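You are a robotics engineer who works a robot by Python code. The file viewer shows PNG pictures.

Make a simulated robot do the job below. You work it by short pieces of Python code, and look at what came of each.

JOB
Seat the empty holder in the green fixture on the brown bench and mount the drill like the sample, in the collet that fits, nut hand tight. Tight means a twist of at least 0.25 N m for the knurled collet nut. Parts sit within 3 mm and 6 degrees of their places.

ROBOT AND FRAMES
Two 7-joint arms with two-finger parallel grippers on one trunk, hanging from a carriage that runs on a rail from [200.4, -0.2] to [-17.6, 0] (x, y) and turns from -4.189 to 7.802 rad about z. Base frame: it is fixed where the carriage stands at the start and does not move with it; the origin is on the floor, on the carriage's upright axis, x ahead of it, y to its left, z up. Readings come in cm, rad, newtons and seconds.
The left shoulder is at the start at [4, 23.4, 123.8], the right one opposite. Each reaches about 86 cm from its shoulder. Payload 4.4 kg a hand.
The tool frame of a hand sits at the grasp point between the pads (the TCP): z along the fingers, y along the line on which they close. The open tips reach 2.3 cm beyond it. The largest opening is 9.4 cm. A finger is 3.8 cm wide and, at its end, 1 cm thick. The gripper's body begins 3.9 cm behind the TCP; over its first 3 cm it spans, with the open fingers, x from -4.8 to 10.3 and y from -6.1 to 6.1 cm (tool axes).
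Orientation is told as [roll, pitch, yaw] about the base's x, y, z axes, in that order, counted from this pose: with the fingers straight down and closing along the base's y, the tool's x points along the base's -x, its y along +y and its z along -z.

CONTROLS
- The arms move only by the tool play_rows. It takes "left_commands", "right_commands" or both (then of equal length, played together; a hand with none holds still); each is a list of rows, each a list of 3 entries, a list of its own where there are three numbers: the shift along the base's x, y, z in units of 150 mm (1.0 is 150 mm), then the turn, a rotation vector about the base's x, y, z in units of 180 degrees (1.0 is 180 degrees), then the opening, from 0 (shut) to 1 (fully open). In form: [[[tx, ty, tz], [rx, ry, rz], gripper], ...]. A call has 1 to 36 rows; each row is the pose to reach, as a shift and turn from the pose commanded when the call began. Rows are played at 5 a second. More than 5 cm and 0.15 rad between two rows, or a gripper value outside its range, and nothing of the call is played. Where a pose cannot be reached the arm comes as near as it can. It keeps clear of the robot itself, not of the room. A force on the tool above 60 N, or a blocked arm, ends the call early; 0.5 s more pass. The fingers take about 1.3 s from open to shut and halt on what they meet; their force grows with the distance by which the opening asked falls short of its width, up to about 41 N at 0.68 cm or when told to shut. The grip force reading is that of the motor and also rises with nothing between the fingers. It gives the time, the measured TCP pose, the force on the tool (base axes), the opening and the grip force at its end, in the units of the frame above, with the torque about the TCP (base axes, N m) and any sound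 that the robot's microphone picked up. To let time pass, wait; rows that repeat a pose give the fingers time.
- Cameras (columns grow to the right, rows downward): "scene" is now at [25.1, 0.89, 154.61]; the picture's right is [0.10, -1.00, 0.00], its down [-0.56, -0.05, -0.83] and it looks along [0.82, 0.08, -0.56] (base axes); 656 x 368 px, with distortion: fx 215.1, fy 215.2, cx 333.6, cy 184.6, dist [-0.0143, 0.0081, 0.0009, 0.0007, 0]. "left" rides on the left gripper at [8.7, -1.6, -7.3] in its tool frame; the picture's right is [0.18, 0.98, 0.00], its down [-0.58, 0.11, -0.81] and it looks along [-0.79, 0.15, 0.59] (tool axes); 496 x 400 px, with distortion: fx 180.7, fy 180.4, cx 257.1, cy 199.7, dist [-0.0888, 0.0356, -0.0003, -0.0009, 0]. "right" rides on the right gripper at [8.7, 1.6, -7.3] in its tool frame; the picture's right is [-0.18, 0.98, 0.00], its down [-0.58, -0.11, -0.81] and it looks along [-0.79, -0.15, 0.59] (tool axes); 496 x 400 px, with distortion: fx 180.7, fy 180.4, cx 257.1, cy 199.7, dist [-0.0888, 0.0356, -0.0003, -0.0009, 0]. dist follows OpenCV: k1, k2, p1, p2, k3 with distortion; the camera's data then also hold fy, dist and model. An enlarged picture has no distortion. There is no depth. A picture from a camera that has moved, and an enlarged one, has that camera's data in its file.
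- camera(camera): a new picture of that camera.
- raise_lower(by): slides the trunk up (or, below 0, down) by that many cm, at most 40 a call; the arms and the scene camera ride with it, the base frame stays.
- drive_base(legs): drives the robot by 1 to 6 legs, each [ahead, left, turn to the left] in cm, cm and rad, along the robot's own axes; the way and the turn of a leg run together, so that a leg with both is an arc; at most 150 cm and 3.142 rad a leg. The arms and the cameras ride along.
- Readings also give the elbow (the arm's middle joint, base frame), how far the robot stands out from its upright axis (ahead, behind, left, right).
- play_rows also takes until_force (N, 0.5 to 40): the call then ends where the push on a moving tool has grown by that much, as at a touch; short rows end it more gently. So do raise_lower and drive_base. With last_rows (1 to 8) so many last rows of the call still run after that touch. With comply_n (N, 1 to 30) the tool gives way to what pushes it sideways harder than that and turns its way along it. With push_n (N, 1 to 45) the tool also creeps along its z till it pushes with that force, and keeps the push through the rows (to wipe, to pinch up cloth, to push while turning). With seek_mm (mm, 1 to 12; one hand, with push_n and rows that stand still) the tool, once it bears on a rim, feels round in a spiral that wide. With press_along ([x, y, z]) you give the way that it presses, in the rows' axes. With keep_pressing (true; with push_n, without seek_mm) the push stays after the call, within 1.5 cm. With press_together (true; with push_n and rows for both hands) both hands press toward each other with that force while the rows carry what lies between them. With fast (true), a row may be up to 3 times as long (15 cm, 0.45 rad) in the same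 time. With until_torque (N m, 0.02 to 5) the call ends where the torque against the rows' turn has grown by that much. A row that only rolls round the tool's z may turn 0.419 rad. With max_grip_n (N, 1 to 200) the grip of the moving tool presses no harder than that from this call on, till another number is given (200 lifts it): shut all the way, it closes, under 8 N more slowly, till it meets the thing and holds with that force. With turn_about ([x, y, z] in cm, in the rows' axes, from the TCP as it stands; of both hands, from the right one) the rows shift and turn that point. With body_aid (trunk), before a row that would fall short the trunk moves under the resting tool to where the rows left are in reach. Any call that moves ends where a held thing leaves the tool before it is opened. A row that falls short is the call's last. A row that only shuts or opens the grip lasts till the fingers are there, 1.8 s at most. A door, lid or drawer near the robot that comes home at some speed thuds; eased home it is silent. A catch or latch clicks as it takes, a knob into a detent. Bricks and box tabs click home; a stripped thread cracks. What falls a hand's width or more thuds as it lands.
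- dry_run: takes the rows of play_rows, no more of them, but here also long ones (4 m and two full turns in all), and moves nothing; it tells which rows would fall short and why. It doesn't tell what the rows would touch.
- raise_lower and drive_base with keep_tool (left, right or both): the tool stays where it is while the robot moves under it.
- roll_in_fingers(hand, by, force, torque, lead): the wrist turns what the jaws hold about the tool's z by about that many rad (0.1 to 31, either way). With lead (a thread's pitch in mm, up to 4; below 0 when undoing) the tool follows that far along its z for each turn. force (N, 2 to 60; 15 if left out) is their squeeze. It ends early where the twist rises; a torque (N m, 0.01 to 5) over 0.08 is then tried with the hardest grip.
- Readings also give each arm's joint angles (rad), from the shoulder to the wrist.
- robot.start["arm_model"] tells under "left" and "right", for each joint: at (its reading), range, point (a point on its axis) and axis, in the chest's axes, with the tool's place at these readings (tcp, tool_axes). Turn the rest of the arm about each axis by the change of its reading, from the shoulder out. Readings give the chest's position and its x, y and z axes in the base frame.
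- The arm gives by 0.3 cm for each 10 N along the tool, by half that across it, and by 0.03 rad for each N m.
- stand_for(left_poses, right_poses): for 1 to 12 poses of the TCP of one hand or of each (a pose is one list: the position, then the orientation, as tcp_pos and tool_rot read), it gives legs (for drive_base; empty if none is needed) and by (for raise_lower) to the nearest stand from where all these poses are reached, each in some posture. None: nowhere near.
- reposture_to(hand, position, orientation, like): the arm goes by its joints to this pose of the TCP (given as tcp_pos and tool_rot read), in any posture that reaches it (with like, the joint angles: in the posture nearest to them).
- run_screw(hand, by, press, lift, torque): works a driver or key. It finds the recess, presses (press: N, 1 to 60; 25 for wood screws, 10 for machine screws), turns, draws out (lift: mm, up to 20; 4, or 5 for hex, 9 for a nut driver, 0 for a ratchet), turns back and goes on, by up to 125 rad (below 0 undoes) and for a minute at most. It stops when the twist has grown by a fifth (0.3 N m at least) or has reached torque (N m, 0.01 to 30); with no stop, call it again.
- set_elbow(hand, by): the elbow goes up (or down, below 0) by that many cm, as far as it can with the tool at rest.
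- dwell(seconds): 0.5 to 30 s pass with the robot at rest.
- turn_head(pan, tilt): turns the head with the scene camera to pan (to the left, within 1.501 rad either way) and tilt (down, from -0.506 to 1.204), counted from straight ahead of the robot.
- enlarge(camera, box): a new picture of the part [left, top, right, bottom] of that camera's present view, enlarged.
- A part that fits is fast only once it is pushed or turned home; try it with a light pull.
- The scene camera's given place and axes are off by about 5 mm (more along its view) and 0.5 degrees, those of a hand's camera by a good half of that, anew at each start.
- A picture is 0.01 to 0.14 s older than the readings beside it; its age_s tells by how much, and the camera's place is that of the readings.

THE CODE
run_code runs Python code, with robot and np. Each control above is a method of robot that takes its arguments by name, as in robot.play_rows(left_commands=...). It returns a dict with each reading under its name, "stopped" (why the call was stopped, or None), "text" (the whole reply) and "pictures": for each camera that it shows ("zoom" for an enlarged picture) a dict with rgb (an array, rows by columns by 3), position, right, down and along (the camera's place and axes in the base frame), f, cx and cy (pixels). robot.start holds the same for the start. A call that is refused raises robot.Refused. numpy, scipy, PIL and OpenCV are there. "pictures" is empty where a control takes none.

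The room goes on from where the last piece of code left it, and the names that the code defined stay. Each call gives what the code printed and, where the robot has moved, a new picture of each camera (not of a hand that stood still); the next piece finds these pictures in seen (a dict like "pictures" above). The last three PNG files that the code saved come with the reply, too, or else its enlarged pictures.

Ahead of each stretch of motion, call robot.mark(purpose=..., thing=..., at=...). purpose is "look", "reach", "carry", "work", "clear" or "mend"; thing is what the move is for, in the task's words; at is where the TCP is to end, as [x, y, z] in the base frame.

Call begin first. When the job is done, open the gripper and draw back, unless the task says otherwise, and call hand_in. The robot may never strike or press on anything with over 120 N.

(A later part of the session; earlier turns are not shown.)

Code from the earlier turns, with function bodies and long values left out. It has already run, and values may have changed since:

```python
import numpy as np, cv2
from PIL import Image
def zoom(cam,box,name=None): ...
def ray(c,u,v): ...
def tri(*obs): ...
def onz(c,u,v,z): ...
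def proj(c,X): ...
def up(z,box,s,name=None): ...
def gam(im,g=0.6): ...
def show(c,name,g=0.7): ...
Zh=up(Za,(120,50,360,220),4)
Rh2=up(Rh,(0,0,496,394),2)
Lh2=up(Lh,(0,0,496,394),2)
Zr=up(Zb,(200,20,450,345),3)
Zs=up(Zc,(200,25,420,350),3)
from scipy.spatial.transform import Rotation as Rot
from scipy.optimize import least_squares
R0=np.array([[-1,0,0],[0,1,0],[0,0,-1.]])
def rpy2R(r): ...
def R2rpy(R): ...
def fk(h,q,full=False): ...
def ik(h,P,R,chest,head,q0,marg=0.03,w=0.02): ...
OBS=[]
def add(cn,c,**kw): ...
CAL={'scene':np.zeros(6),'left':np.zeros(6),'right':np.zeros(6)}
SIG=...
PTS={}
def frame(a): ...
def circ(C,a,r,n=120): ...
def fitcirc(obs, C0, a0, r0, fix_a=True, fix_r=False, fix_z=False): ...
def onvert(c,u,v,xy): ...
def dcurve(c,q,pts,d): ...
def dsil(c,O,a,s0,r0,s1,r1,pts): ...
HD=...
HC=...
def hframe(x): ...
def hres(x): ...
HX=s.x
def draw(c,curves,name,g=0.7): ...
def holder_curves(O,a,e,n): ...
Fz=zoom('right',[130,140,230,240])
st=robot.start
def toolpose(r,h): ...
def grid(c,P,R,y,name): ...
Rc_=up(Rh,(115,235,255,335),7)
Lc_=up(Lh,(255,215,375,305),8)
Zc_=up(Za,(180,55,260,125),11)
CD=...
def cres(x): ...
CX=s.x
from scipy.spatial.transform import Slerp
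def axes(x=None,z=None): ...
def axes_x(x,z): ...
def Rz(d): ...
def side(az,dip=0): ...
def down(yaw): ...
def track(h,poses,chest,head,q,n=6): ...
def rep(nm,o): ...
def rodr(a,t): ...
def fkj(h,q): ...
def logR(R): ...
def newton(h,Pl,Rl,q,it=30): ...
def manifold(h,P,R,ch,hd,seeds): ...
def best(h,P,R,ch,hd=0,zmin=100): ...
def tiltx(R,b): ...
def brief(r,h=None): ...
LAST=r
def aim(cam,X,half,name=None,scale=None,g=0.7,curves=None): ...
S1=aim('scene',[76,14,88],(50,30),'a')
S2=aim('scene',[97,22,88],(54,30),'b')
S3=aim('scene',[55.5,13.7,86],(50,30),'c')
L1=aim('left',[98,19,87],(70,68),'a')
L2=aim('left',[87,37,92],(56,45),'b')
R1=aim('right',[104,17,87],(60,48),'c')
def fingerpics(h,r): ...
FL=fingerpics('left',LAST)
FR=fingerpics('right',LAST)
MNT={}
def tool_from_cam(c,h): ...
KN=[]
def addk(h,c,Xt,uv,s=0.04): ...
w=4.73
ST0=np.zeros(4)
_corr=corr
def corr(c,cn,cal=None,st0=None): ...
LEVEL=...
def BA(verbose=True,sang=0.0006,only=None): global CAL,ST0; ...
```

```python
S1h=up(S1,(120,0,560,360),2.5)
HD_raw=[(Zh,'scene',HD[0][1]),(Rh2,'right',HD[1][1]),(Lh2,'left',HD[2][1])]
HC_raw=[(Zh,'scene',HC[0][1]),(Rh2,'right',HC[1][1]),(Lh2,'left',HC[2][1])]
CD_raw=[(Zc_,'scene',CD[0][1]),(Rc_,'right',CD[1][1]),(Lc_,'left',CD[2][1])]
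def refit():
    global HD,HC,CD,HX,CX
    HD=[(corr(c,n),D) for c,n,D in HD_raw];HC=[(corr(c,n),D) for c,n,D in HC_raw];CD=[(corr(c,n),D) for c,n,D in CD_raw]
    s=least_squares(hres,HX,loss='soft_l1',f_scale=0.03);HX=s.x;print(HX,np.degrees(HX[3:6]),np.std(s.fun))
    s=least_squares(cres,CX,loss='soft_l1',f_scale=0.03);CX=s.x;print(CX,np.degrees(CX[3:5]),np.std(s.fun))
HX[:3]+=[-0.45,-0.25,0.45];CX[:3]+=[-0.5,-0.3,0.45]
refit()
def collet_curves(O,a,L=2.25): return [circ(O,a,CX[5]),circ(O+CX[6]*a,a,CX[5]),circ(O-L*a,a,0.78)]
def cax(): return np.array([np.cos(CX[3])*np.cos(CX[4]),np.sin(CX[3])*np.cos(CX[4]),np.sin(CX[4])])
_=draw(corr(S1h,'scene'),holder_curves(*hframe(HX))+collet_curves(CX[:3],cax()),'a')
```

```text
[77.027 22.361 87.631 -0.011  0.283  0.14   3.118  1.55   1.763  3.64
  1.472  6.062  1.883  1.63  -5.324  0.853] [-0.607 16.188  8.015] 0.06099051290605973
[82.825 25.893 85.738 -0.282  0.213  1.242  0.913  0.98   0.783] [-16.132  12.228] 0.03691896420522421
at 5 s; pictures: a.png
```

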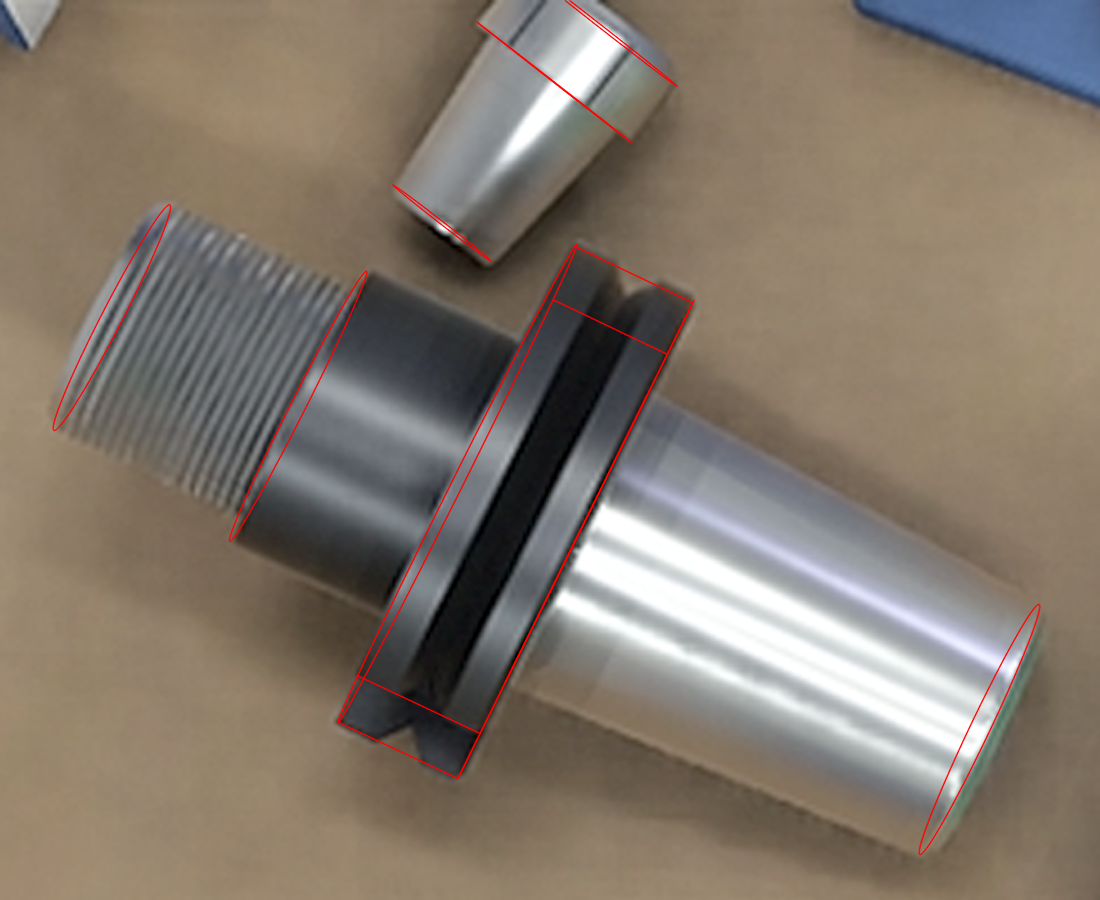

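```python
from scipy.interpolate import CubicSpline, PchipInterpolator
from scipy.spatial.transform import RotationSpline
GR={'left':1.0,'right':1.0}
def cur(h):
    c=robot.camera(camera=h)['pictures'][h]; return tool_from_cam(c,h)
def mkrows(P0,Rs,way,g0,step=3.5,ang=0.12,ease=True,n=None,rest=0):
    # way: list of (P,R,g)
    Ps=np.array([P0]+[w[0] for w in way],float);RR=Rot.from_matrix([Rs]+[w[1] for w in way]);G=[g0]+[w[2] for w in way]
    d=np.maximum(np.linalg.norm(np.diff(Ps,axis=0),axis=1)/step,(RR[:-1].inv()*RR[1:]).magnitude()/ang)+1e-3
    T=np.r_[0,np.cumsum(d)]
    if len(way)>1: fp=PchipInterpolator(T,Ps); fr=Slerp(T,RR)
    else: fp=lambda t:Ps[0]+np.outer(t/T[-1],Ps[1]-Ps[0]); fr=Slerp(T,RR)
    N=n or max(1,int(np.ceil(T[-1]*(1.2 if ease else 1))))
    while True:
        u=np.arange(1,N+1)/N
        if ease: u=u-0.6*np.sin(2*np.pi*u)/(2*np.pi)*0.7
        t=np.clip(u*T[-1],0,T[-1]);P=fp(t);R=fr(t)
        dp=np.linalg.norm(np.diff(np.vstack([P0,P]),axis=0),axis=1).max()
        Ra=Rot.concatenate([Rot.from_matrix(Rs),R]);da=(Ra[:-1].inv()*Ra[1:]).magnitude().max()
        if dp<4.8 and da<0.146: break
        N+=1
    rows=[[list(map(float,(P[i]-P0)/15)),list(map(float,(R[i]*Rot.from_matrix(Rs).inv()).as_rotvec()/np.pi)),float(np.clip(np.interp(t[i],T,G),0,1))] for i in range(N)]
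    return rows+[rows[-1]]*rest
def go(h,way,dry=False,step=3.5,ang=0.12,ease=True,n=None,rest=0,quiet=False,start=None,**kw):
    global LAST
    P0,Rs=start or cur(h); rows=mkrows(P0,Rs,way,GR[h],step,ang,ease,n,rest)
    if dry:
        print(len(rows),'rows:',robot.dry_run(**{h+'_commands':rows[:36]})['text']); return rows
    r=robot.play_rows(**{h+'_commands':rows},**kw); LAST=r
    GR[h]=rows[-1][2]
    P1,R1=cur(h)
    if not quiet:
        brief(r,h); print('  cam-tcp',P1,'err',P1-way[-1][0],np.degrees(logR(R1@way[-1][1].T)))
    return r
def dry(h,way):
    P0,Rs=cur(h)
    rows=[[list(map(float,(np.array(w[0])-P0)/15)),list(map(float,logR(w[1]@Rs.T)/np.pi)),w[2]] for w in way]
    print(robot.dry_run(**{h+'_commands':rows})['text'])
O,a,e,n=hframe(HX)
Rhp=axes_x(a,[0,0,-1]); Php=O+3.65*a-0.7*Rhp[:,2]
FX=np.array([75.39,9.44,91.62])
wayA=[(np.array([83,5,109.]),Rot.from_rotvec(0.65*logR(Rhp@R0.T)).as_matrix()@R0,0.7),(Php-7*Rhp[:,2],Rhp,0.52)]
rows=go('right',wayA,dry=True)
dry('right',wayA+[(Php,Rhp,0.5),(Php+[0,-1,8],Rhp,0),(FX+[0,0,13],side(82),0),(FX+[0,-0.7,3.7],side(82),0)])
print(Php,cur('right'))
```

```text
19 rows: every row is in reach
every row is in reach
[76.992 25.671 89.321] (array([ 97.465, -16.106, 125.624]), array([[-1.   ,  0.01 ,  0.001],
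       [ 0.01 ,  1.   , -0.   ],
       [-0.002, -0.   , -1.   ]]))
at 5 s; pictures: scene
```

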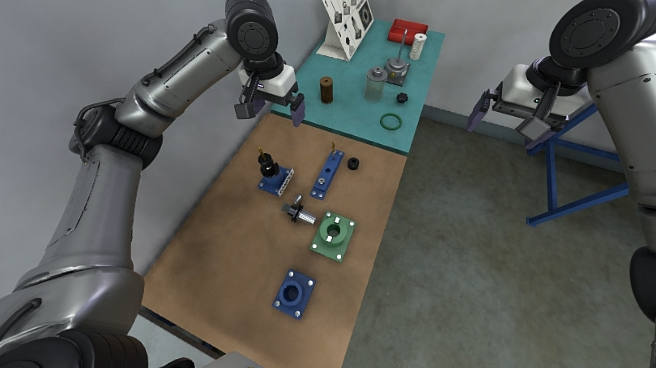

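```python
robot.mark(purpose='reach',thing='empty holder',at=[float(v) for v in Php])
r=go('right',wayA)
Rp=aim('right',O+2*a,(75,62),'a',curves=holder_curves(*hframe(HX))+collet_curves(CX[:3],cax()))
```

```text
stopped: None
  time_s 9.8
  right_tcp_pos [76.97, 23.79, 95.71]
  right_tool_rot [-0.003, 0.286, -1.558]
  right_wrist_force [0.3, 0.1, 0.2]
  right_moment [-0.01, 0.0, -0.01]
  right_width 4.88
  right_grasp_force 0.2
  right_joint angles [0.944, -0.218, -1.379, 1.36, 0.932, -1.442, 3.011]
  right_elbow [70.81, -12.92, 108.22]
  right joints allow a turn about the tool's z of [0.175, -6.109]
  trunk travel left (down, up) [-42.5, 34.5]
  robot x, y, heading [37.35, -0.17, -0.009]
  stands out [56.6, 9.4, 58.2, 30.3]
  chest position [37.46, -0.08, 128.74]
  chest axes [[0.9999, -0.0101, -0.0001], [0.0101, 0.9999, 0.0001], [0.0001, -0.0001, 1.0]]
  head pan, tilt [0.4, 1.1]
  cam-tcp [76.995 23.827 95.748] err [-0.017  0.108 -0.295] [0.177 0.105 0.142]
at 10 s; pictures: scene, right, a.png
```

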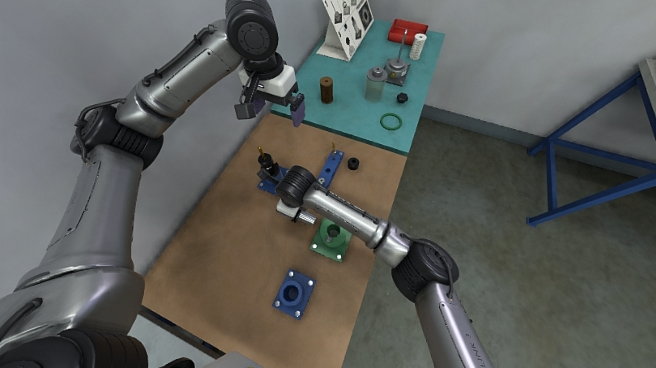

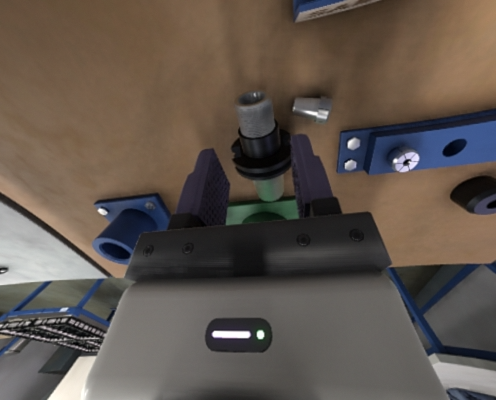

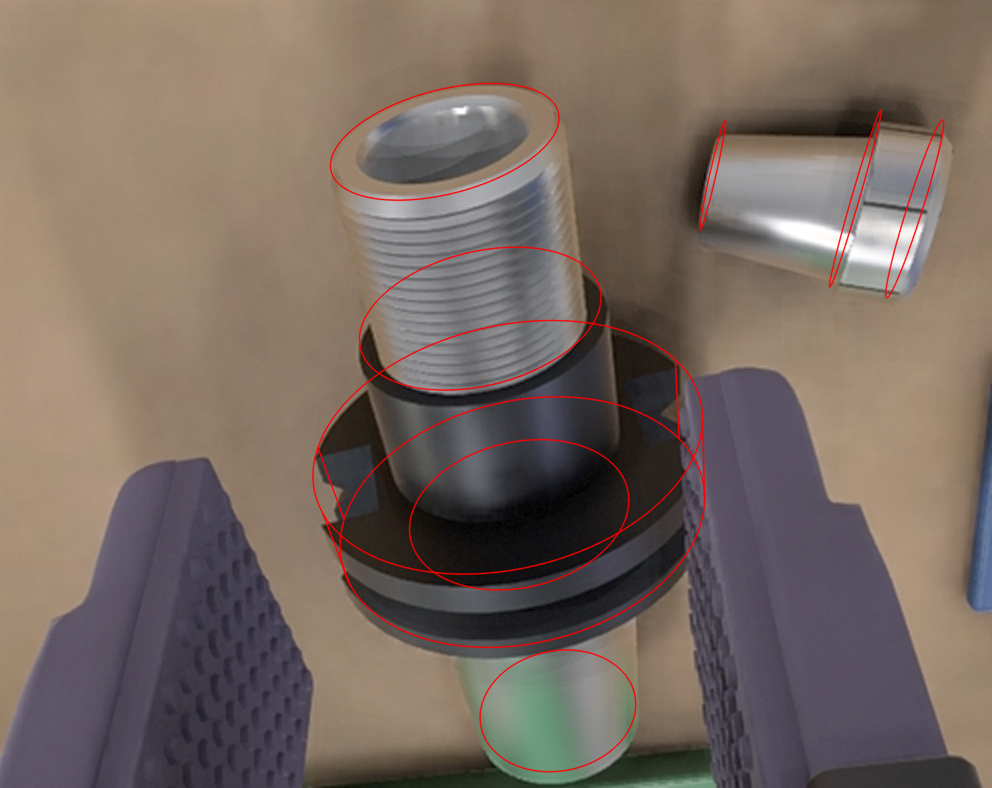

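```python
Rp2=aim('right',[91,20.5,87],(72,58),'a',curves=[circ(PTS[k],[0,0,1],0.3) for k in('rb_l','rb_r','col','hole','rk_l','rk_r')])
Rp3=aim('right',[55,15,87],(45,36),'b',curves=[circ(PTS[k],[0,0,1],0.3) for k in('b_nl','b_fl','b_fr')])
```

```text
at 10 s; pictures: a.png, b.png
```

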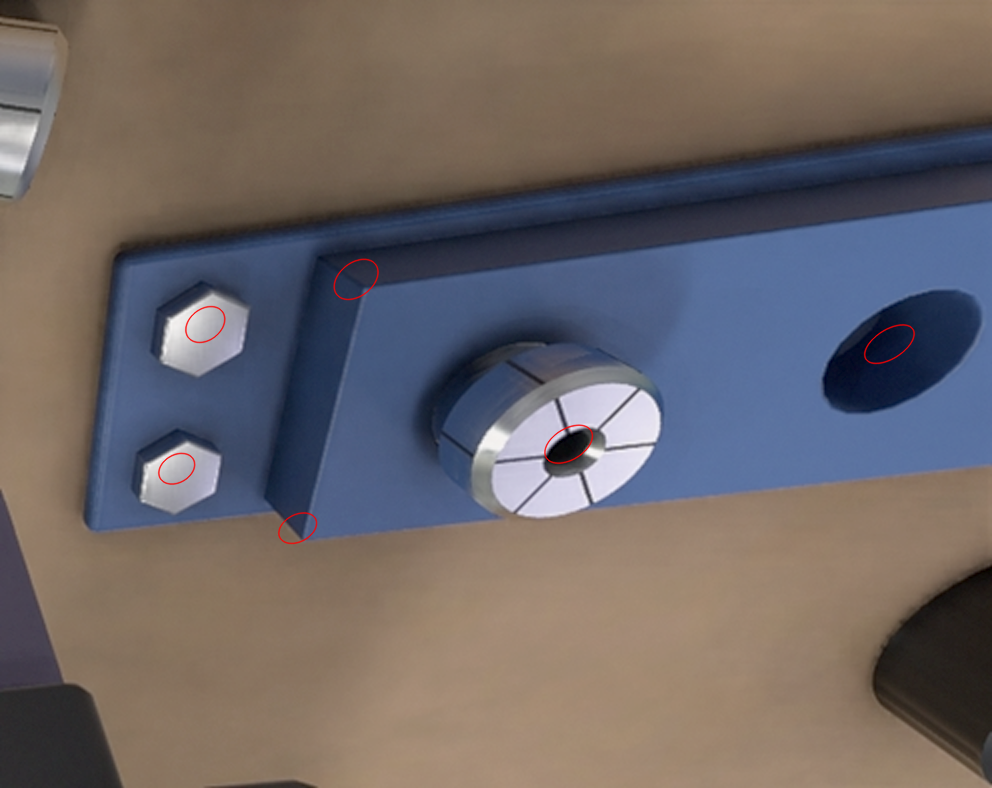

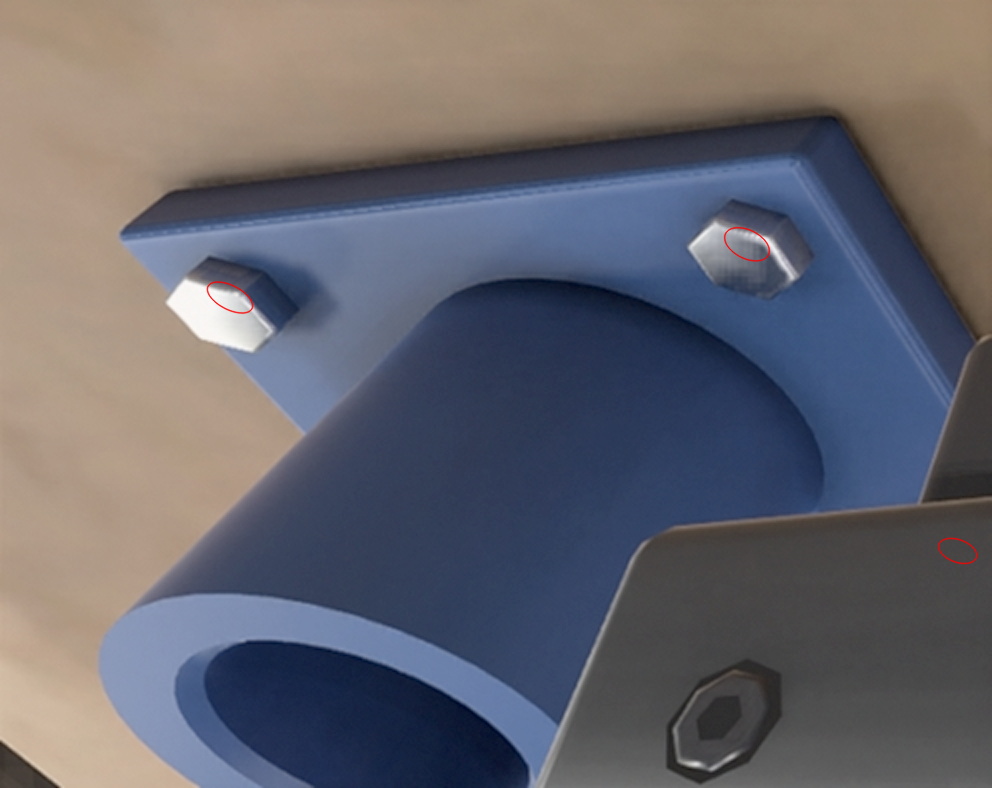

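```python
add('right',Rp2,rb_l=(204,335),rb_r=(180,478),col=(575,451),hole=(903,351),rk_l=(366,285),rk_r=(305,539))
add('right',Rp3,b_nl=(222,317),b_fl=(737,261))
BA(only=['g_nl','g_fr','g_fl','g_nr','lug_n','lug_f','nut','dtip','dbase','stip','b_nl','b_fl'])
HD_raw.append((Rp,'right',dict(neck=[(363,350),(400,392),(460,405),(540,393),(595,350),(607,310)],ft=[(340,545),(400,578),(470,586),(560,572),(640,535),(680,495)],fb=[(350,590),(410,641),(490,658),(580,642),(660,595)],thr=[(345,250),(370,340),(572,190),(584,290)],neckS=[(380,440),(616,400)],tap=[(460,690),(475,740),(637,680)])))
CD_raw.append((Rp,'right',dict(h0=[(880,130),(862,205),(840,280)],h1=[(942,135),(926,212),(900,290)],tap=[(730,133),(860,137),(710,243),(825,278)],hs=[(900,123),(870,294)])))
HX[2]+=0.15;CX[2]+=0.15
refit()
_=draw(corr(Rp,'right'),holder_curves(*hframe(HX))+collet_curves(CX[:3],cax()),'a')
```

```text
b_fl [59.557 16.727 86.51 ] [0.034 0.037 0.052]
b_nl [51.168 16.719 86.497] [0.037 0.04  0.052]
dbase [102.064  20.471  86.967] [0.063 0.046 0.07 ]
dtip [102.046  20.459  97.203] [0.091 0.034 0.124]
g_fl [81.134 13.642 86.5  ] [0.06  0.06  0.059]
g_fr [81.103  5.233 86.495] [0.042 0.04  0.058]
g_nl [69.712 13.663 86.502] [0.034 0.043 0.057]
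g_nr [69.689  5.248 86.506] [0.035 0.038 0.054]
lug_f [78.477  9.373 92.908] [0.052 0.047 0.078]
lug_n [72.412  9.435 92.917] [0.045 0.047 0.078]
nut [103.459  12.838  87.775] [0.036 0.034 0.073]
stip [ 86.544  37.41  105.308] [0.046 0.062 0.118]
{'scene': array([ 0.029, -0.623, -0.102, -3.059, -7.498,  2.422]), 'left': array([-0.264,  0.099, -0.282, -1.846, -3.16 , -1.168]), 'right': array([ 0.057,  0.006,  0.152,  0.815, -0.727,  3.111])} [-0.1   -0.032  0.013  0.   ] cost 49.126455407945805 252
[('rb_l', 'left', [0.7, -5.3]), ('rk_r', 'left', [-2.5, 0.8])]
[[0.8, -0.5], [0.6, 0.2], [0.2, -0.9], [-1.3, 0.7], [-0.4, -0.4], [1.8, 1.4], [0.0, -0.5], [-0.4, 0.8]]
[77.058 22.309 87.891 -0.007  0.283  0.139  3.097  1.536  1.786  3.595
  1.485  6.036  1.878  1.639 -5.321  0.844] [-0.412 16.233  7.991] 0.058035621335845514
[82.812 25.814 86.029 -0.264  0.206  1.227  0.905  0.988  0.782] [-15.149  11.782] 0.03648570511141863
at 10 s; pictures: a.png
```

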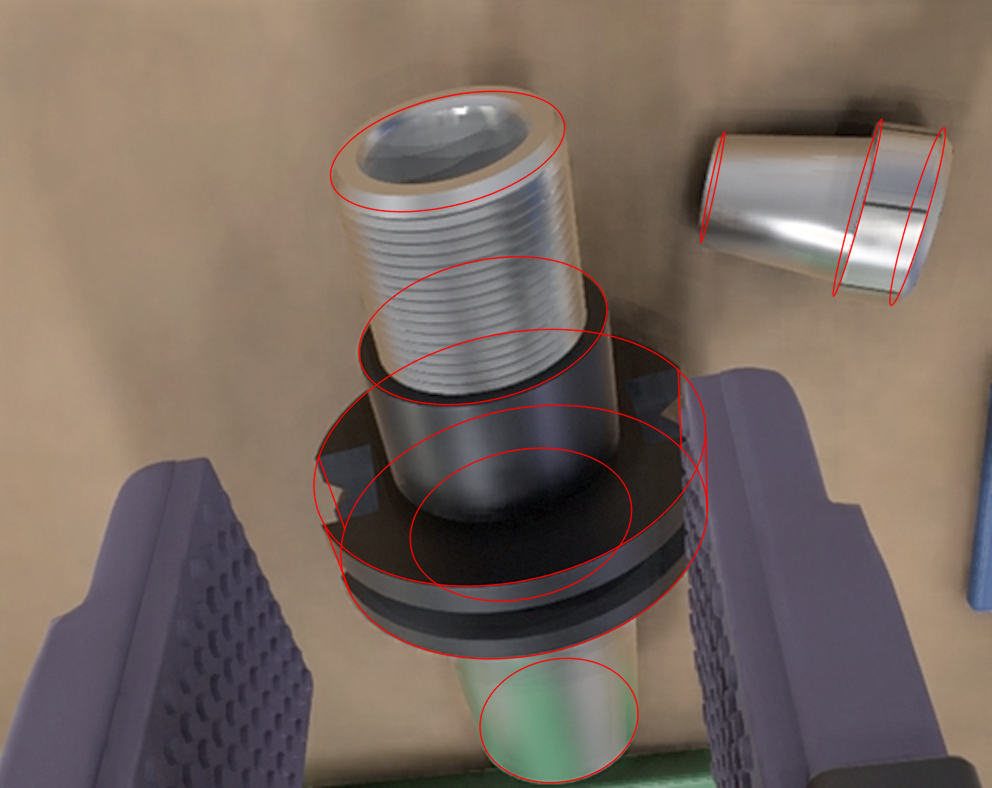

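```python
OBS[:]=[o for o in OBS if not(o[0]=='rb_l' and o[1]=='left' and o[4]==16)]
O,a,e,n=hframe(HX)
Rhp=axes_x(a,[0,0,-1]); Php=O+3.66*a-0.7*Rhp[:,2]
r=go('right',[(Php,Rhp,0.52)],step=1.8,until_force=8)
P_,R_=cur('right'); print('O in tool',R_.T@(O-P_),R_.T@a)
```

```text
stopped: None
  time_s 12.8
  right_tcp_pos [77.09, 25.5, 89.76]
  right_tool_rot [-0.001, 0.283, -1.567]
  right_wrist_force [-0.5, -0.4, -0.1]
  right_moment [0.02, -0.05, -0.04]
  right_width 4.88
  right_grasp_force 0.1
  right_joint angles [0.869, -0.279, -1.417, 1.171, 0.874, -1.321, 2.934]
  right_elbow [68.63, -10.66, 106.38]
  right joints allow a turn about the tool's z of [0.175, -6.109]
  trunk travel left (down, up) [-42.5, 34.5]
  robot x, y, heading [37.35, -0.18, -0.009]
  stands out [56.6, 9.4, 58.2, 30.5]
  chest position [37.46, -0.1, 128.74]
  chest axes [[0.9999, -0.0101, -0.0001], [0.0101, 0.9999, 0.0], [0.0001, 0.0, 1.0]]
  head pan, tilt [0.4, 1.1]
  cam-tcp [77.137 25.534 89.685] err [ 0.103 -0.094  0.099] [-0.035  0.053 -0.179]
O in tool [-3.597 -0.09   0.824] [ 1.    -0.003 -0.001]
at 13 s; pictures: scene, right
```

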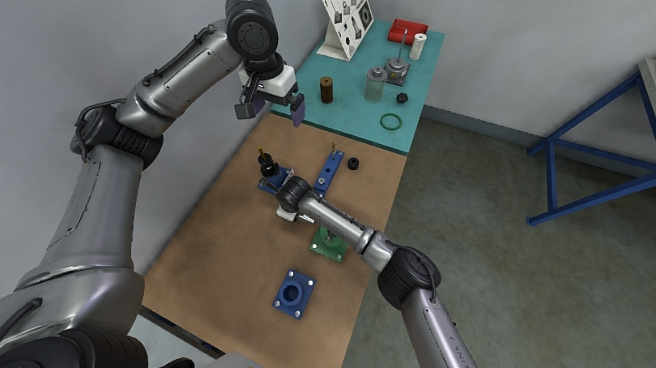

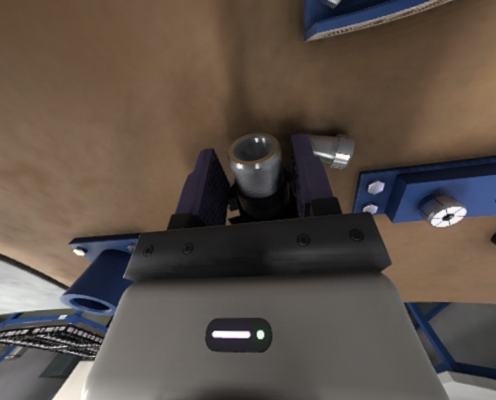

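```python
def grip(h,g,**kw):
    global LAST
    r=robot.play_rows(**{h+'_commands':[[[0,0,0],[0,0,0],g]]},**kw); GR[h]=g; LAST=r
    print(r['stopped'],{k:r[k] for k in r if k.startswith(h) and any(s in k for s in('width','force','moment','tcp'))}); return r
r=grip('right',0.0)
Rq=aim('right',O+3.5*a,(60,48),'a',curves=holder_curves(*hframe(HX)),g=0.5)
```

```text
None {'right_tcp_pos': [77.17, 25.6, 89.84], 'right_wrist_force': [2.3, 0.5, 0.0], 'right_mean force': [0.91, 0.15, -0.17], 'right_moment': [-0.03, -0.09, 0.03], 'right_width': 3.5, 'right_grasp_force': 40.5}
at 14 s; pictures: scene, right, a.png
```

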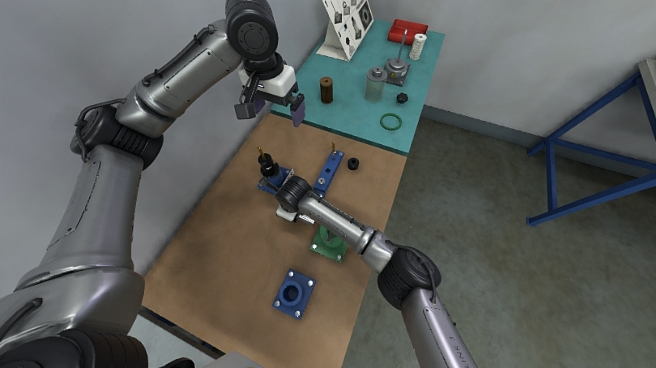

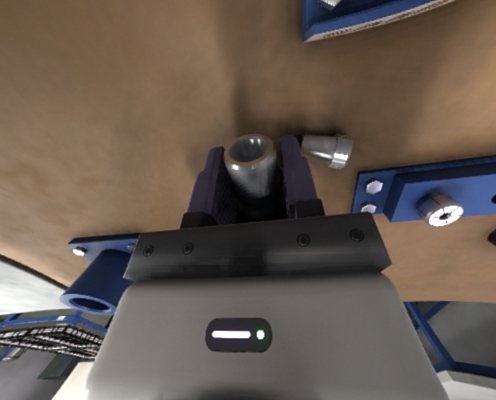

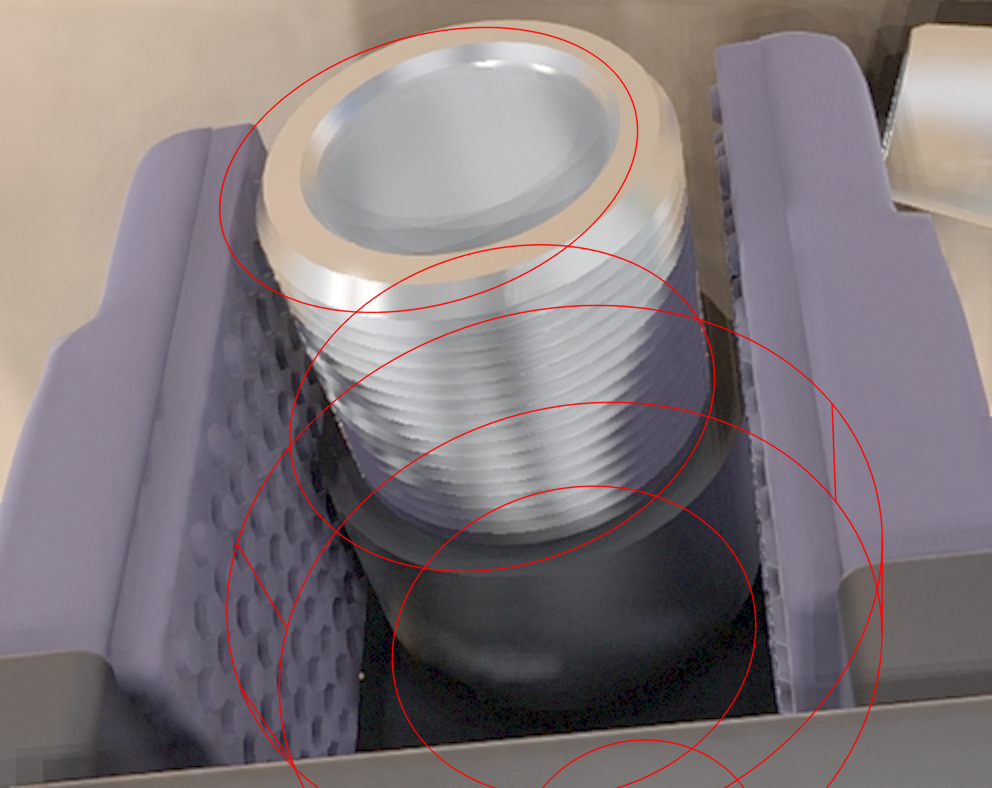

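```python
FX=np.r_[np.mean([PTS[k][:2] for k in('g_nl','g_nr','g_fl','g_fr')],0),PTS['lug_n'][2]-1.1]; print(FX,(PTS['lug_n']+PTS['lug_f'])/2)
P_,R_=cur('right'); Rs=side(80); Ot=np.array([-3.6,0,0.82])
def Rmix(Ra,Rb,t): return Slerp([0,1],Rot.from_matrix([Ra,Rb]))(t).as_matrix()
Pab=FX+[0,0,5.5+2.2]-Rs@Ot
wayB=[(P_+[0,0,4],R_,0),(P_+[-0.4,-2.5,11],Rmix(R_,Rs,0.25),0),(np.array([75.9,15,104.5]),Rmix(R_,Rs,0.68),0),(Pab,Rs,0)]
rows=go('right',wayB,dry=True,step=2.5,ang=0.09)
for row in rows[::2]:
    p=P_+15*np.array(row[0]);R=Rot.from_rotvec(np.pi*np.array(row[1])).as_matrix()@R_
    t=circ(p+R@(Ot+[-5.5,0,0]),R[:,0],1.65); print(p,t[np.argmin(t[:,2])])
```

```text
[75.409  9.446 91.817] [75.445  9.404 92.912]
20 rows: every row is in reach
[77.31  25.611 91.093] [77.324 17.571 86.167]
[77.31  25.611 93.706] [77.324 17.571 88.78 ]
[77.226 25.113 96.895] [77.168 17.712 91.053]
[ 76.974  23.537 100.313] [76.849 17.169 93.36 ]
[ 76.662  21.316 102.35 ] [76.507 16.38  94.317]
[ 76.273  18.219 103.893] [76.142 14.995 95.033]
[ 75.919  15.171 104.498] [75.841 13.685 95.187]
[ 75.658  12.719 104.347] [75.754 12.738 94.919]
[ 75.467  10.79  103.939] [75.65  11.978 94.587]
[ 75.327   9.3   103.414] [75.586 11.368 94.219]
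at 14 s; pictures: scene
```

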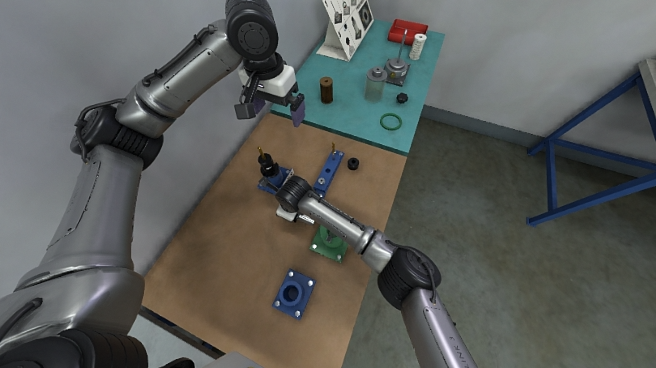

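```python
robot.mark(purpose='carry',thing='empty holder',at=[float(v) for v in FX-Rs@Ot])
r=go('right',wayB,step=2.5,ang=0.09,rest=2)
P_,R_=cur('right'); rho=np.radians(10); et=np.array([0,np.cos(rho),np.sin(rho)])
def inhand(P_,R_): return holder_curves(P_+R_@Ot,R_[:,0],R_@et,np.cross(R_@et,R_[:,0]))
fixc=[circ(FX,[0,0,1],4),circ(FX,[0,0,1],1.95)]
Sq=aim('scene',P_+[0,0,-4],(50,30),'a',curves=inhand(P_,R_)+fixc,g=0.55)
Rq=aim('right',P_+R_@Ot+[0,0,3],(75,62),'b',curves=inhand(P_,R_)+fixc,g=0.5)
```

```text
stopped: None
  time_s 18.4
  right_tcp_pos [75.05, 8.59, 103.11]
  right_tool_rot [0.421, 1.565, -1.333]
  right_wrist_force [0.5, 0.5, -8.0]
  right_mean force [0.23, -0.06, -7.71]
  right_moment [-0.05, 0.01, 0.02]
  right_width 3.46
  right_grasp_force 40.4
  right_joint angles [0.119, 0.126, -0.628, 1.998, 1.281, -0.808, 2.21]
  right_elbow [48.23, -26.58, 91.91]
  right joints allow a turn about the tool's z of [0.873, -6.283]
  trunk travel left (down, up) [-42.5, 34.5]
  robot x, y, heading [37.35, -0.18, -0.009]
  stands out [56.6, 9.4, 58.2, 33.6]
  chest position [37.46, -0.1, 128.75]
  chest axes [[0.9999, -0.0101, -0.0002], [0.0101, 0.9999, -0.0001], [0.0002, 0.0001, 1.0]]
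  head pan, tilt [0.4, 1.1]
  cam-tcp [ 75.164   8.485 103.102] err [-0.103 -0.154 -0.015] [-0.289 -0.029 -0.482]
at 18 s; pictures: scene, right, a.png, b.png
```

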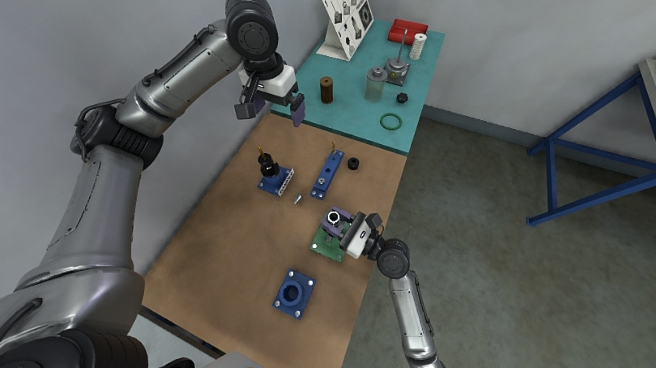

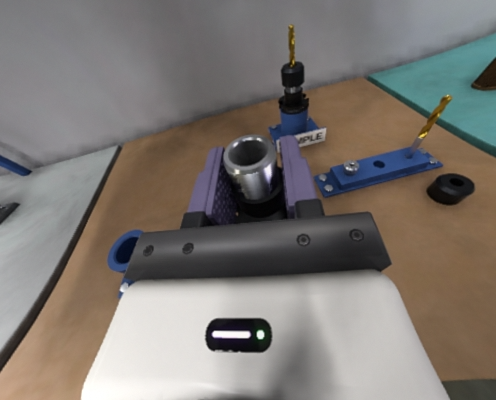

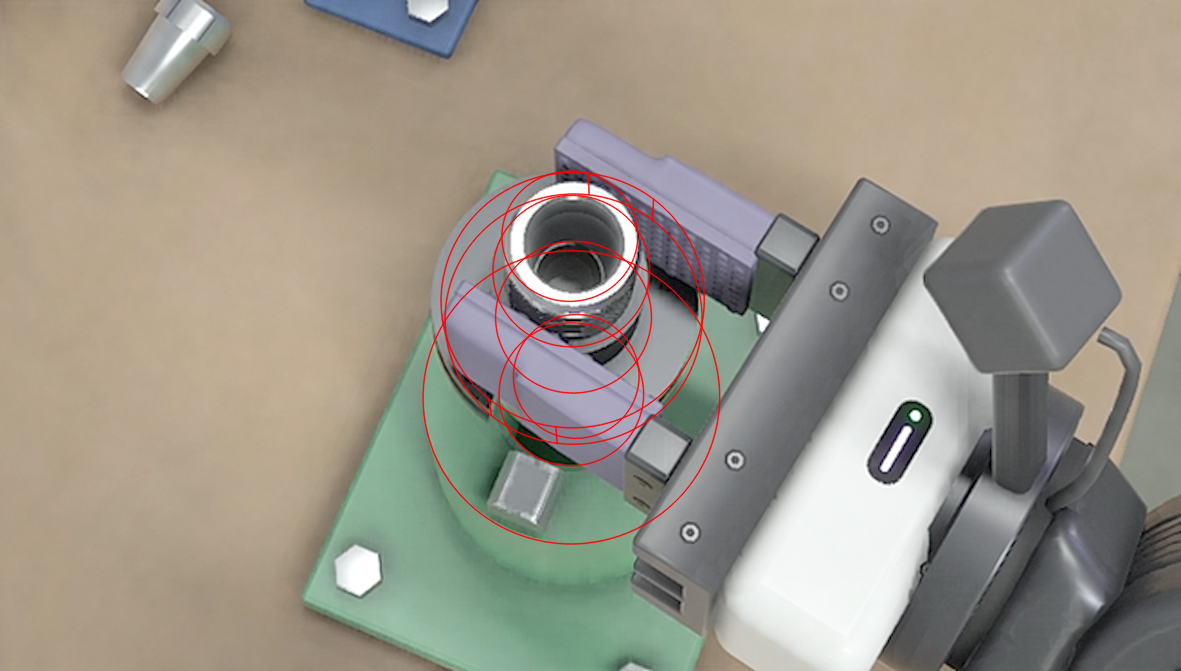

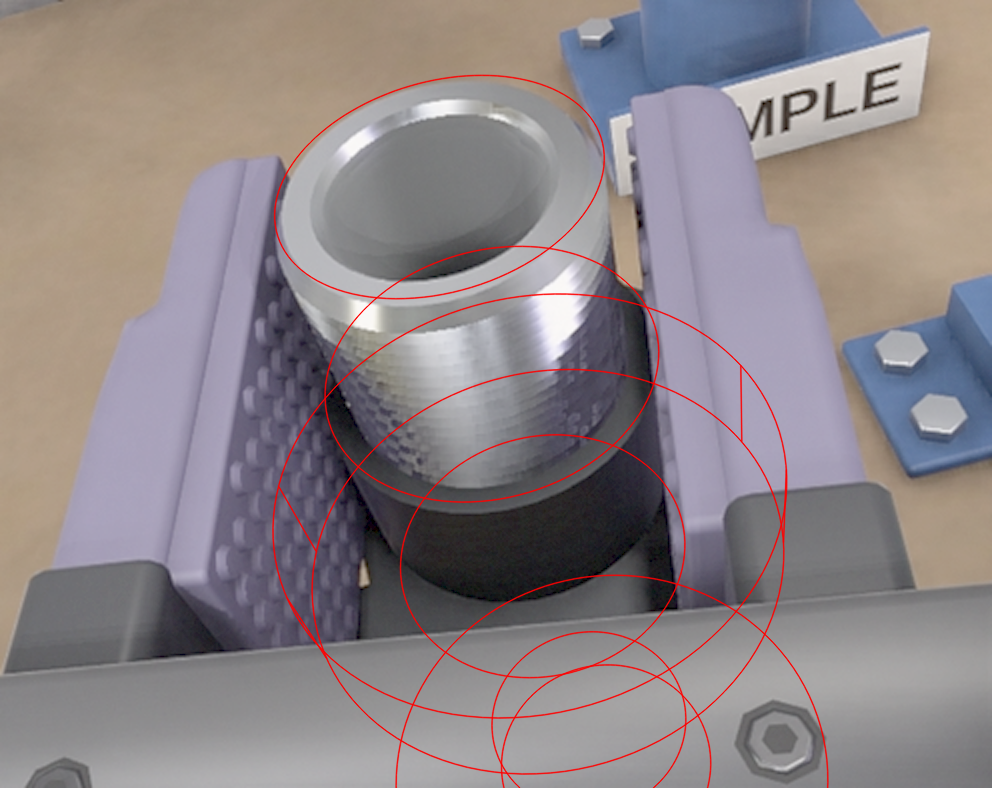

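```python
Sq2=up(Sq,(400,140,740,480),3); show(Sq2,'a',0.6)
Rq1=aim('right',P_+R_@Ot+[0,0,4.3],(50,46),'b',g=0.5)
Rq2=aim('right',[95,19,88],(85,68),'c',curves=[circ(PTS[k],[0,0,1],0.3) for k in('rb_l','rb_r','col','hole','rk_l','rk_r','nut','dtip','rbf_r','s1')])
```

```text
at 18 s; pictures: a.png, b.png, c.png
```

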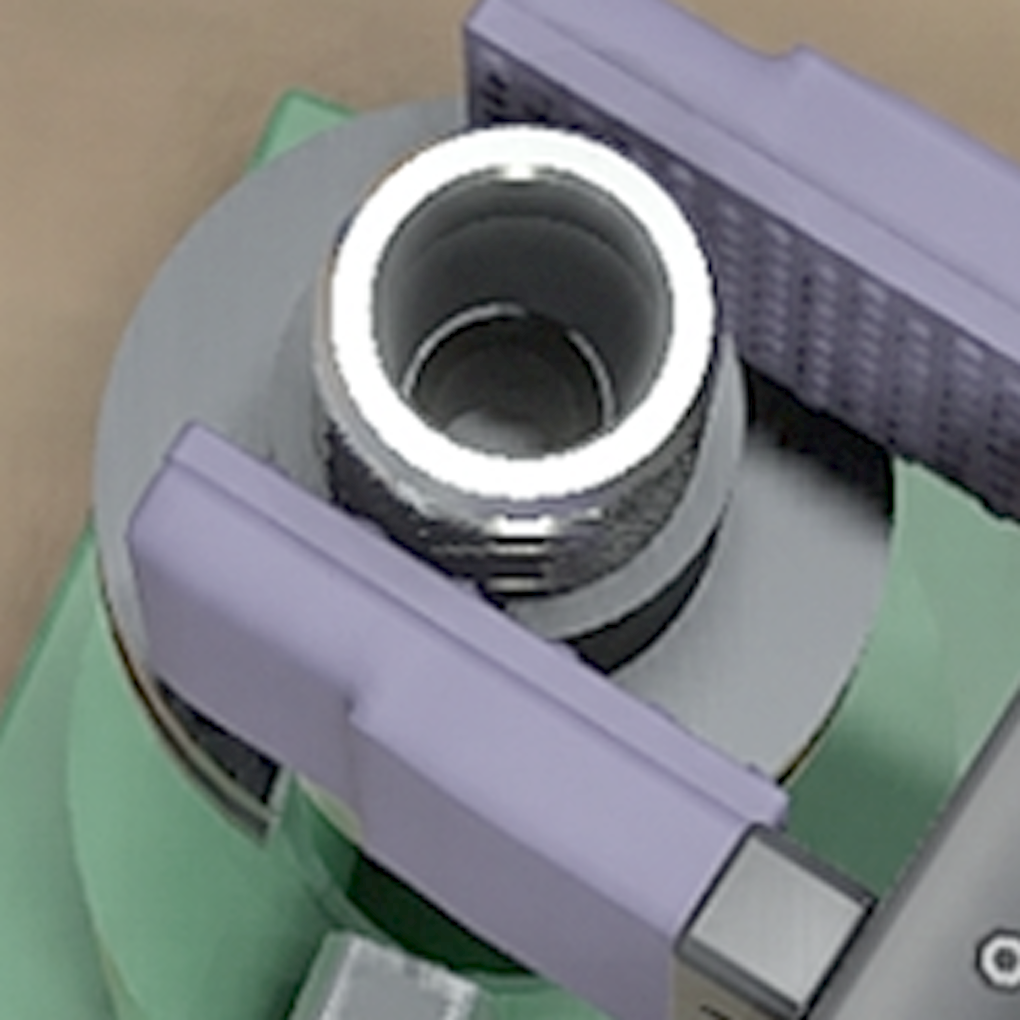

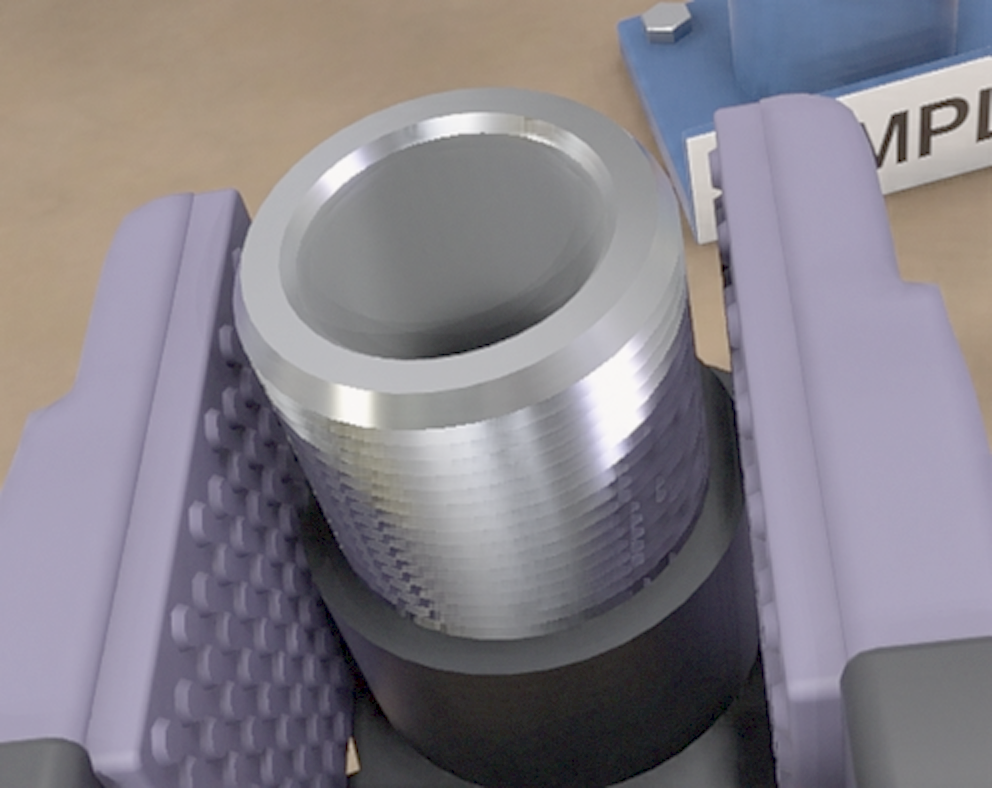

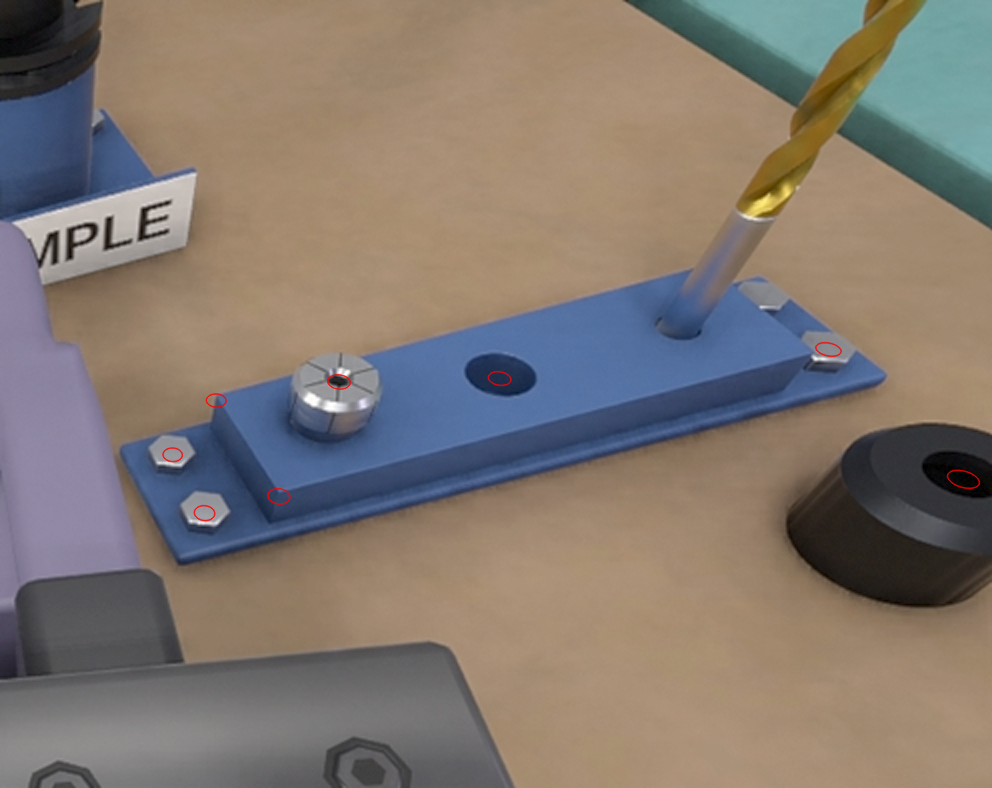

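```python
add('right',Rq2,rb_l=(171,449),rb_r=(204,507),col=(340,377),hole=(501,374),rk_l=(218,395),rk_r=(280,491),rbf_r=(828,346),dbase=(680,326))
add('right',Rq1,s1=(666,16))
BA(only=['g_nl','g_fr','g_fl','g_nr','lug_n','lug_f','nut','dtip','dbase','stip'])
FX=np.r_[np.mean([PTS[k][:2] for k in('g_nl','g_nr','g_fl','g_fr')],0),PTS['lug_n'][2]-1.1]
D1=dict(fo=[(241,275),(300,372),(400,393),(520,370),(620,290),(652,200),(600,112),(490,88),(370,115),(280,190)],fi=[(280,265),(330,342),(410,359),(510,338),(590,275),(618,205),(570,130),(480,112),(380,137),(305,200)],neck=[(330,600),(420,662),(510,673),(620,645),(700,580),(742,500),(725,378)],nb=[(385,715),(450,770),(660,765),(730,705)])
D2=dict(nb=[(420,575),(510,600),(600,575),(650,525)])
D3=dict(fo=[(330,310),(520,124),(714,310),(520,498),(385,180),(657,180),(385,443),(657,443)],neck=[(746,410),(700,550),(580,632)],nb=[(690,605),(620,668)],ft=[(95,480),(160,265),(300,145),(440,97),(893,520),(850,670),(785,765),(110,590)],fb=[(165,745),(220,815)])
Rf,tf,rn,sn,rt,st_,rg,rl,sl,hw=HX[6:]
def ires(x,sets):
    a_=np.array([x[3],x[4],1.]);a_/=np.linalg.norm(a_);out=[]
    for c,D,sh in sets:
        O_=x[:3]+(np.r_[x[8:10],0] if sh else 0); d=np.linalg.norm(O_-c['position'])
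        for k,(s,r) in dict(fo=(x[5],x[6]),fi=(x[5],x[7]),neck=(sn,rn),nb=(tf,rn),ft=(tf,Rf),fb=(0,Rf)).items():
            if k in D: out+=dcurve(c,proj(c,circ(O_+s*a_,a_,r,200)),D[k],d)
    return np.r_[out,x[8:10]*0.1]
sets=[(corr(Rq1,'right'),D1,0),(corr(Rq,'right'),D2,0),(corr(Sq2,'scene'),D3,1)]
s=least_squares(ires,np.r_[P_+R_@Ot,0,0,6.2,1.35,1.1,0,0],args=(sets,),loss='soft_l1',f_scale=0.02);IX=s.x
print(IX,np.std(s.fun)); ah=np.array([IX[3],IX[4],1]);ah/=np.linalg.norm(ah)
print('tool',R_.T@(IX[:3]-P_),R_.T@ah,'FX',FX)
Os=IX[:3]+np.r_[IX[8:10],0]
p,d=ray(sets[2][0],262,845);Xc=p+d*((Os-p)@ah)/(d@ah);v=Xc-Os;print(v,np.linalg.norm(v),np.degrees(np.arctan2(v[1],v[0])+np.arcsin(hw/Rf))-180)
```

```text
dbase [102.126  20.455  87.065] [0.05  0.037 0.039]
dtip [102.052  20.45   97.294] [0.091 0.032 0.113]
g_fl [81.151 13.651 86.597] [0.06  0.057 0.043]
g_fr [81.114  5.244 86.591] [0.041 0.034 0.041]
g_nl [69.732 13.678 86.596] [0.033 0.037 0.041]
g_nr [69.703  5.269 86.599] [0.034 0.032 0.037]
lug_f [78.49   9.388 92.994] [0.052 0.043 0.067]
lug_n [72.426  9.455 93.002] [0.045 0.044 0.066]
nut [103.47   12.837  87.881] [0.032 0.027 0.051]
stip [ 86.547  37.361 105.406] [0.044 0.061 0.107]
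{'scene': array([-0.041, -0.595, -0.124, -1.972, -6.525,  2.906]), 'left': array([-0.257,  0.082, -0.291, -3.586, -3.816, -1.61 ]), 'right': array([ 0.074,  0.045,  0.072,  0.098, -1.31 ,  3.592])} [-0.091 -0.004  0.008 -0.   ] cost 49.03385050476043 268
[('rk_r', 'left', [-2.7, 0.4])]
[[0.9, -0.6], [0.7, 0.0], [0.3, -1.0], [-1.2, 0.5], [0.2, -1.0], [2.2, 0.3], [-1.3, -1.0], [-0.9, 0.2]]
[75.342  9.489 99.429 -0.011 -0.063  6.165  1.38   1.112 -0.098  0.063] 0.02855385467569318
tool [-3.668 -0.013  1.037] [ 0.998  0.002 -0.069] FX [75.425  9.461 91.902]
[-3.036  0.661  0.007] 3.1067819396410337 3.5281564038185707
at 18 s; pictures: none, as the robot has not moved
```

```python
P_,R_=cur('right')
Oh=IX[:3]+0.6*np.r_[IX[8:10],0]
Ot=R_.T@(Oh-P_); at=R_.T@ah
ax=np.cross(ah,[0,0,1]); Rfix=Rz(-3.5)@rodr(ax/np.linalg.norm(ax),np.arcsin(np.linalg.norm(ax)))@R_
def Ph(hgt): return FX+[0,0,hgt]-Rfix@Ot
r=go('right',[(Ph(6.2),Rfix,0),(Ph(1.7),Rfix,0)],step=0.9,ang=0.03,until_force=5,rest=2)
P_,R_=cur('right'); print('O',P_+R_@Ot-FX,R_@at)
et=Rfix.T@np.array([1,0,0.])
def inhand(P_,R_): return holder_curves(P_+R_@Ot,R_@at,R_@et,np.cross(R_@et,R_@at))
fixc=[circ(FX,[0,0,1],4)]
Sq=aim('scene',FX+[0,0,3],(40,30),None); Sq2=up(Sq,(400,130,800,560),2.3)
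_=draw(corr(Sq2,'scene'),inhand(P_,R_)+fixc,'a',0.6); show(Sq2,'b',0.6)
```

```text
stopped: None
  time_s 21.6
  right_tcp_pos [75.06, 8.77, 97.29]
  right_tool_rot [0.003, 1.501, -1.805]
  right_wrist_force [0.1, 0.4, -8.3]
  right_mean force [0.33, 0.1, -8.34]
  right_moment [-0.09, -0.02, -0.01]
  right_width 3.46
  right_grasp_force 40.7
  right_joint angles [0.07, 0.136, -0.649, 1.901, 1.264, -0.742, 2.114]
  right_elbow [46.27, -26.94, 91.51]
  right joints allow a turn about the tool's z of [1.047, -6.283]
  trunk travel left (down, up) [-42.5, 34.5]
  robot x, y, heading [37.35, -0.18, -0.009]
  stands out [56.6, 9.4, 58.2, 33.7]
  chest position [37.44, -0.1, 128.75]
  chest axes [[0.9999, -0.0101, -0.0003], [0.0101, 0.9999, -0.0001], [0.0003, 0.0001, 1.0]]
  head pan, tilt [0.4, 1.1]
  cam-tcp [75.261  8.761 97.405] err [-0.039  0.103  0.071] [0.012 0.14  0.496]
O [-0.055  0.104  1.771] [ 0.002 -0.     1.   ]
at 22 s; pictures: scene, right, a.png, b.png
```

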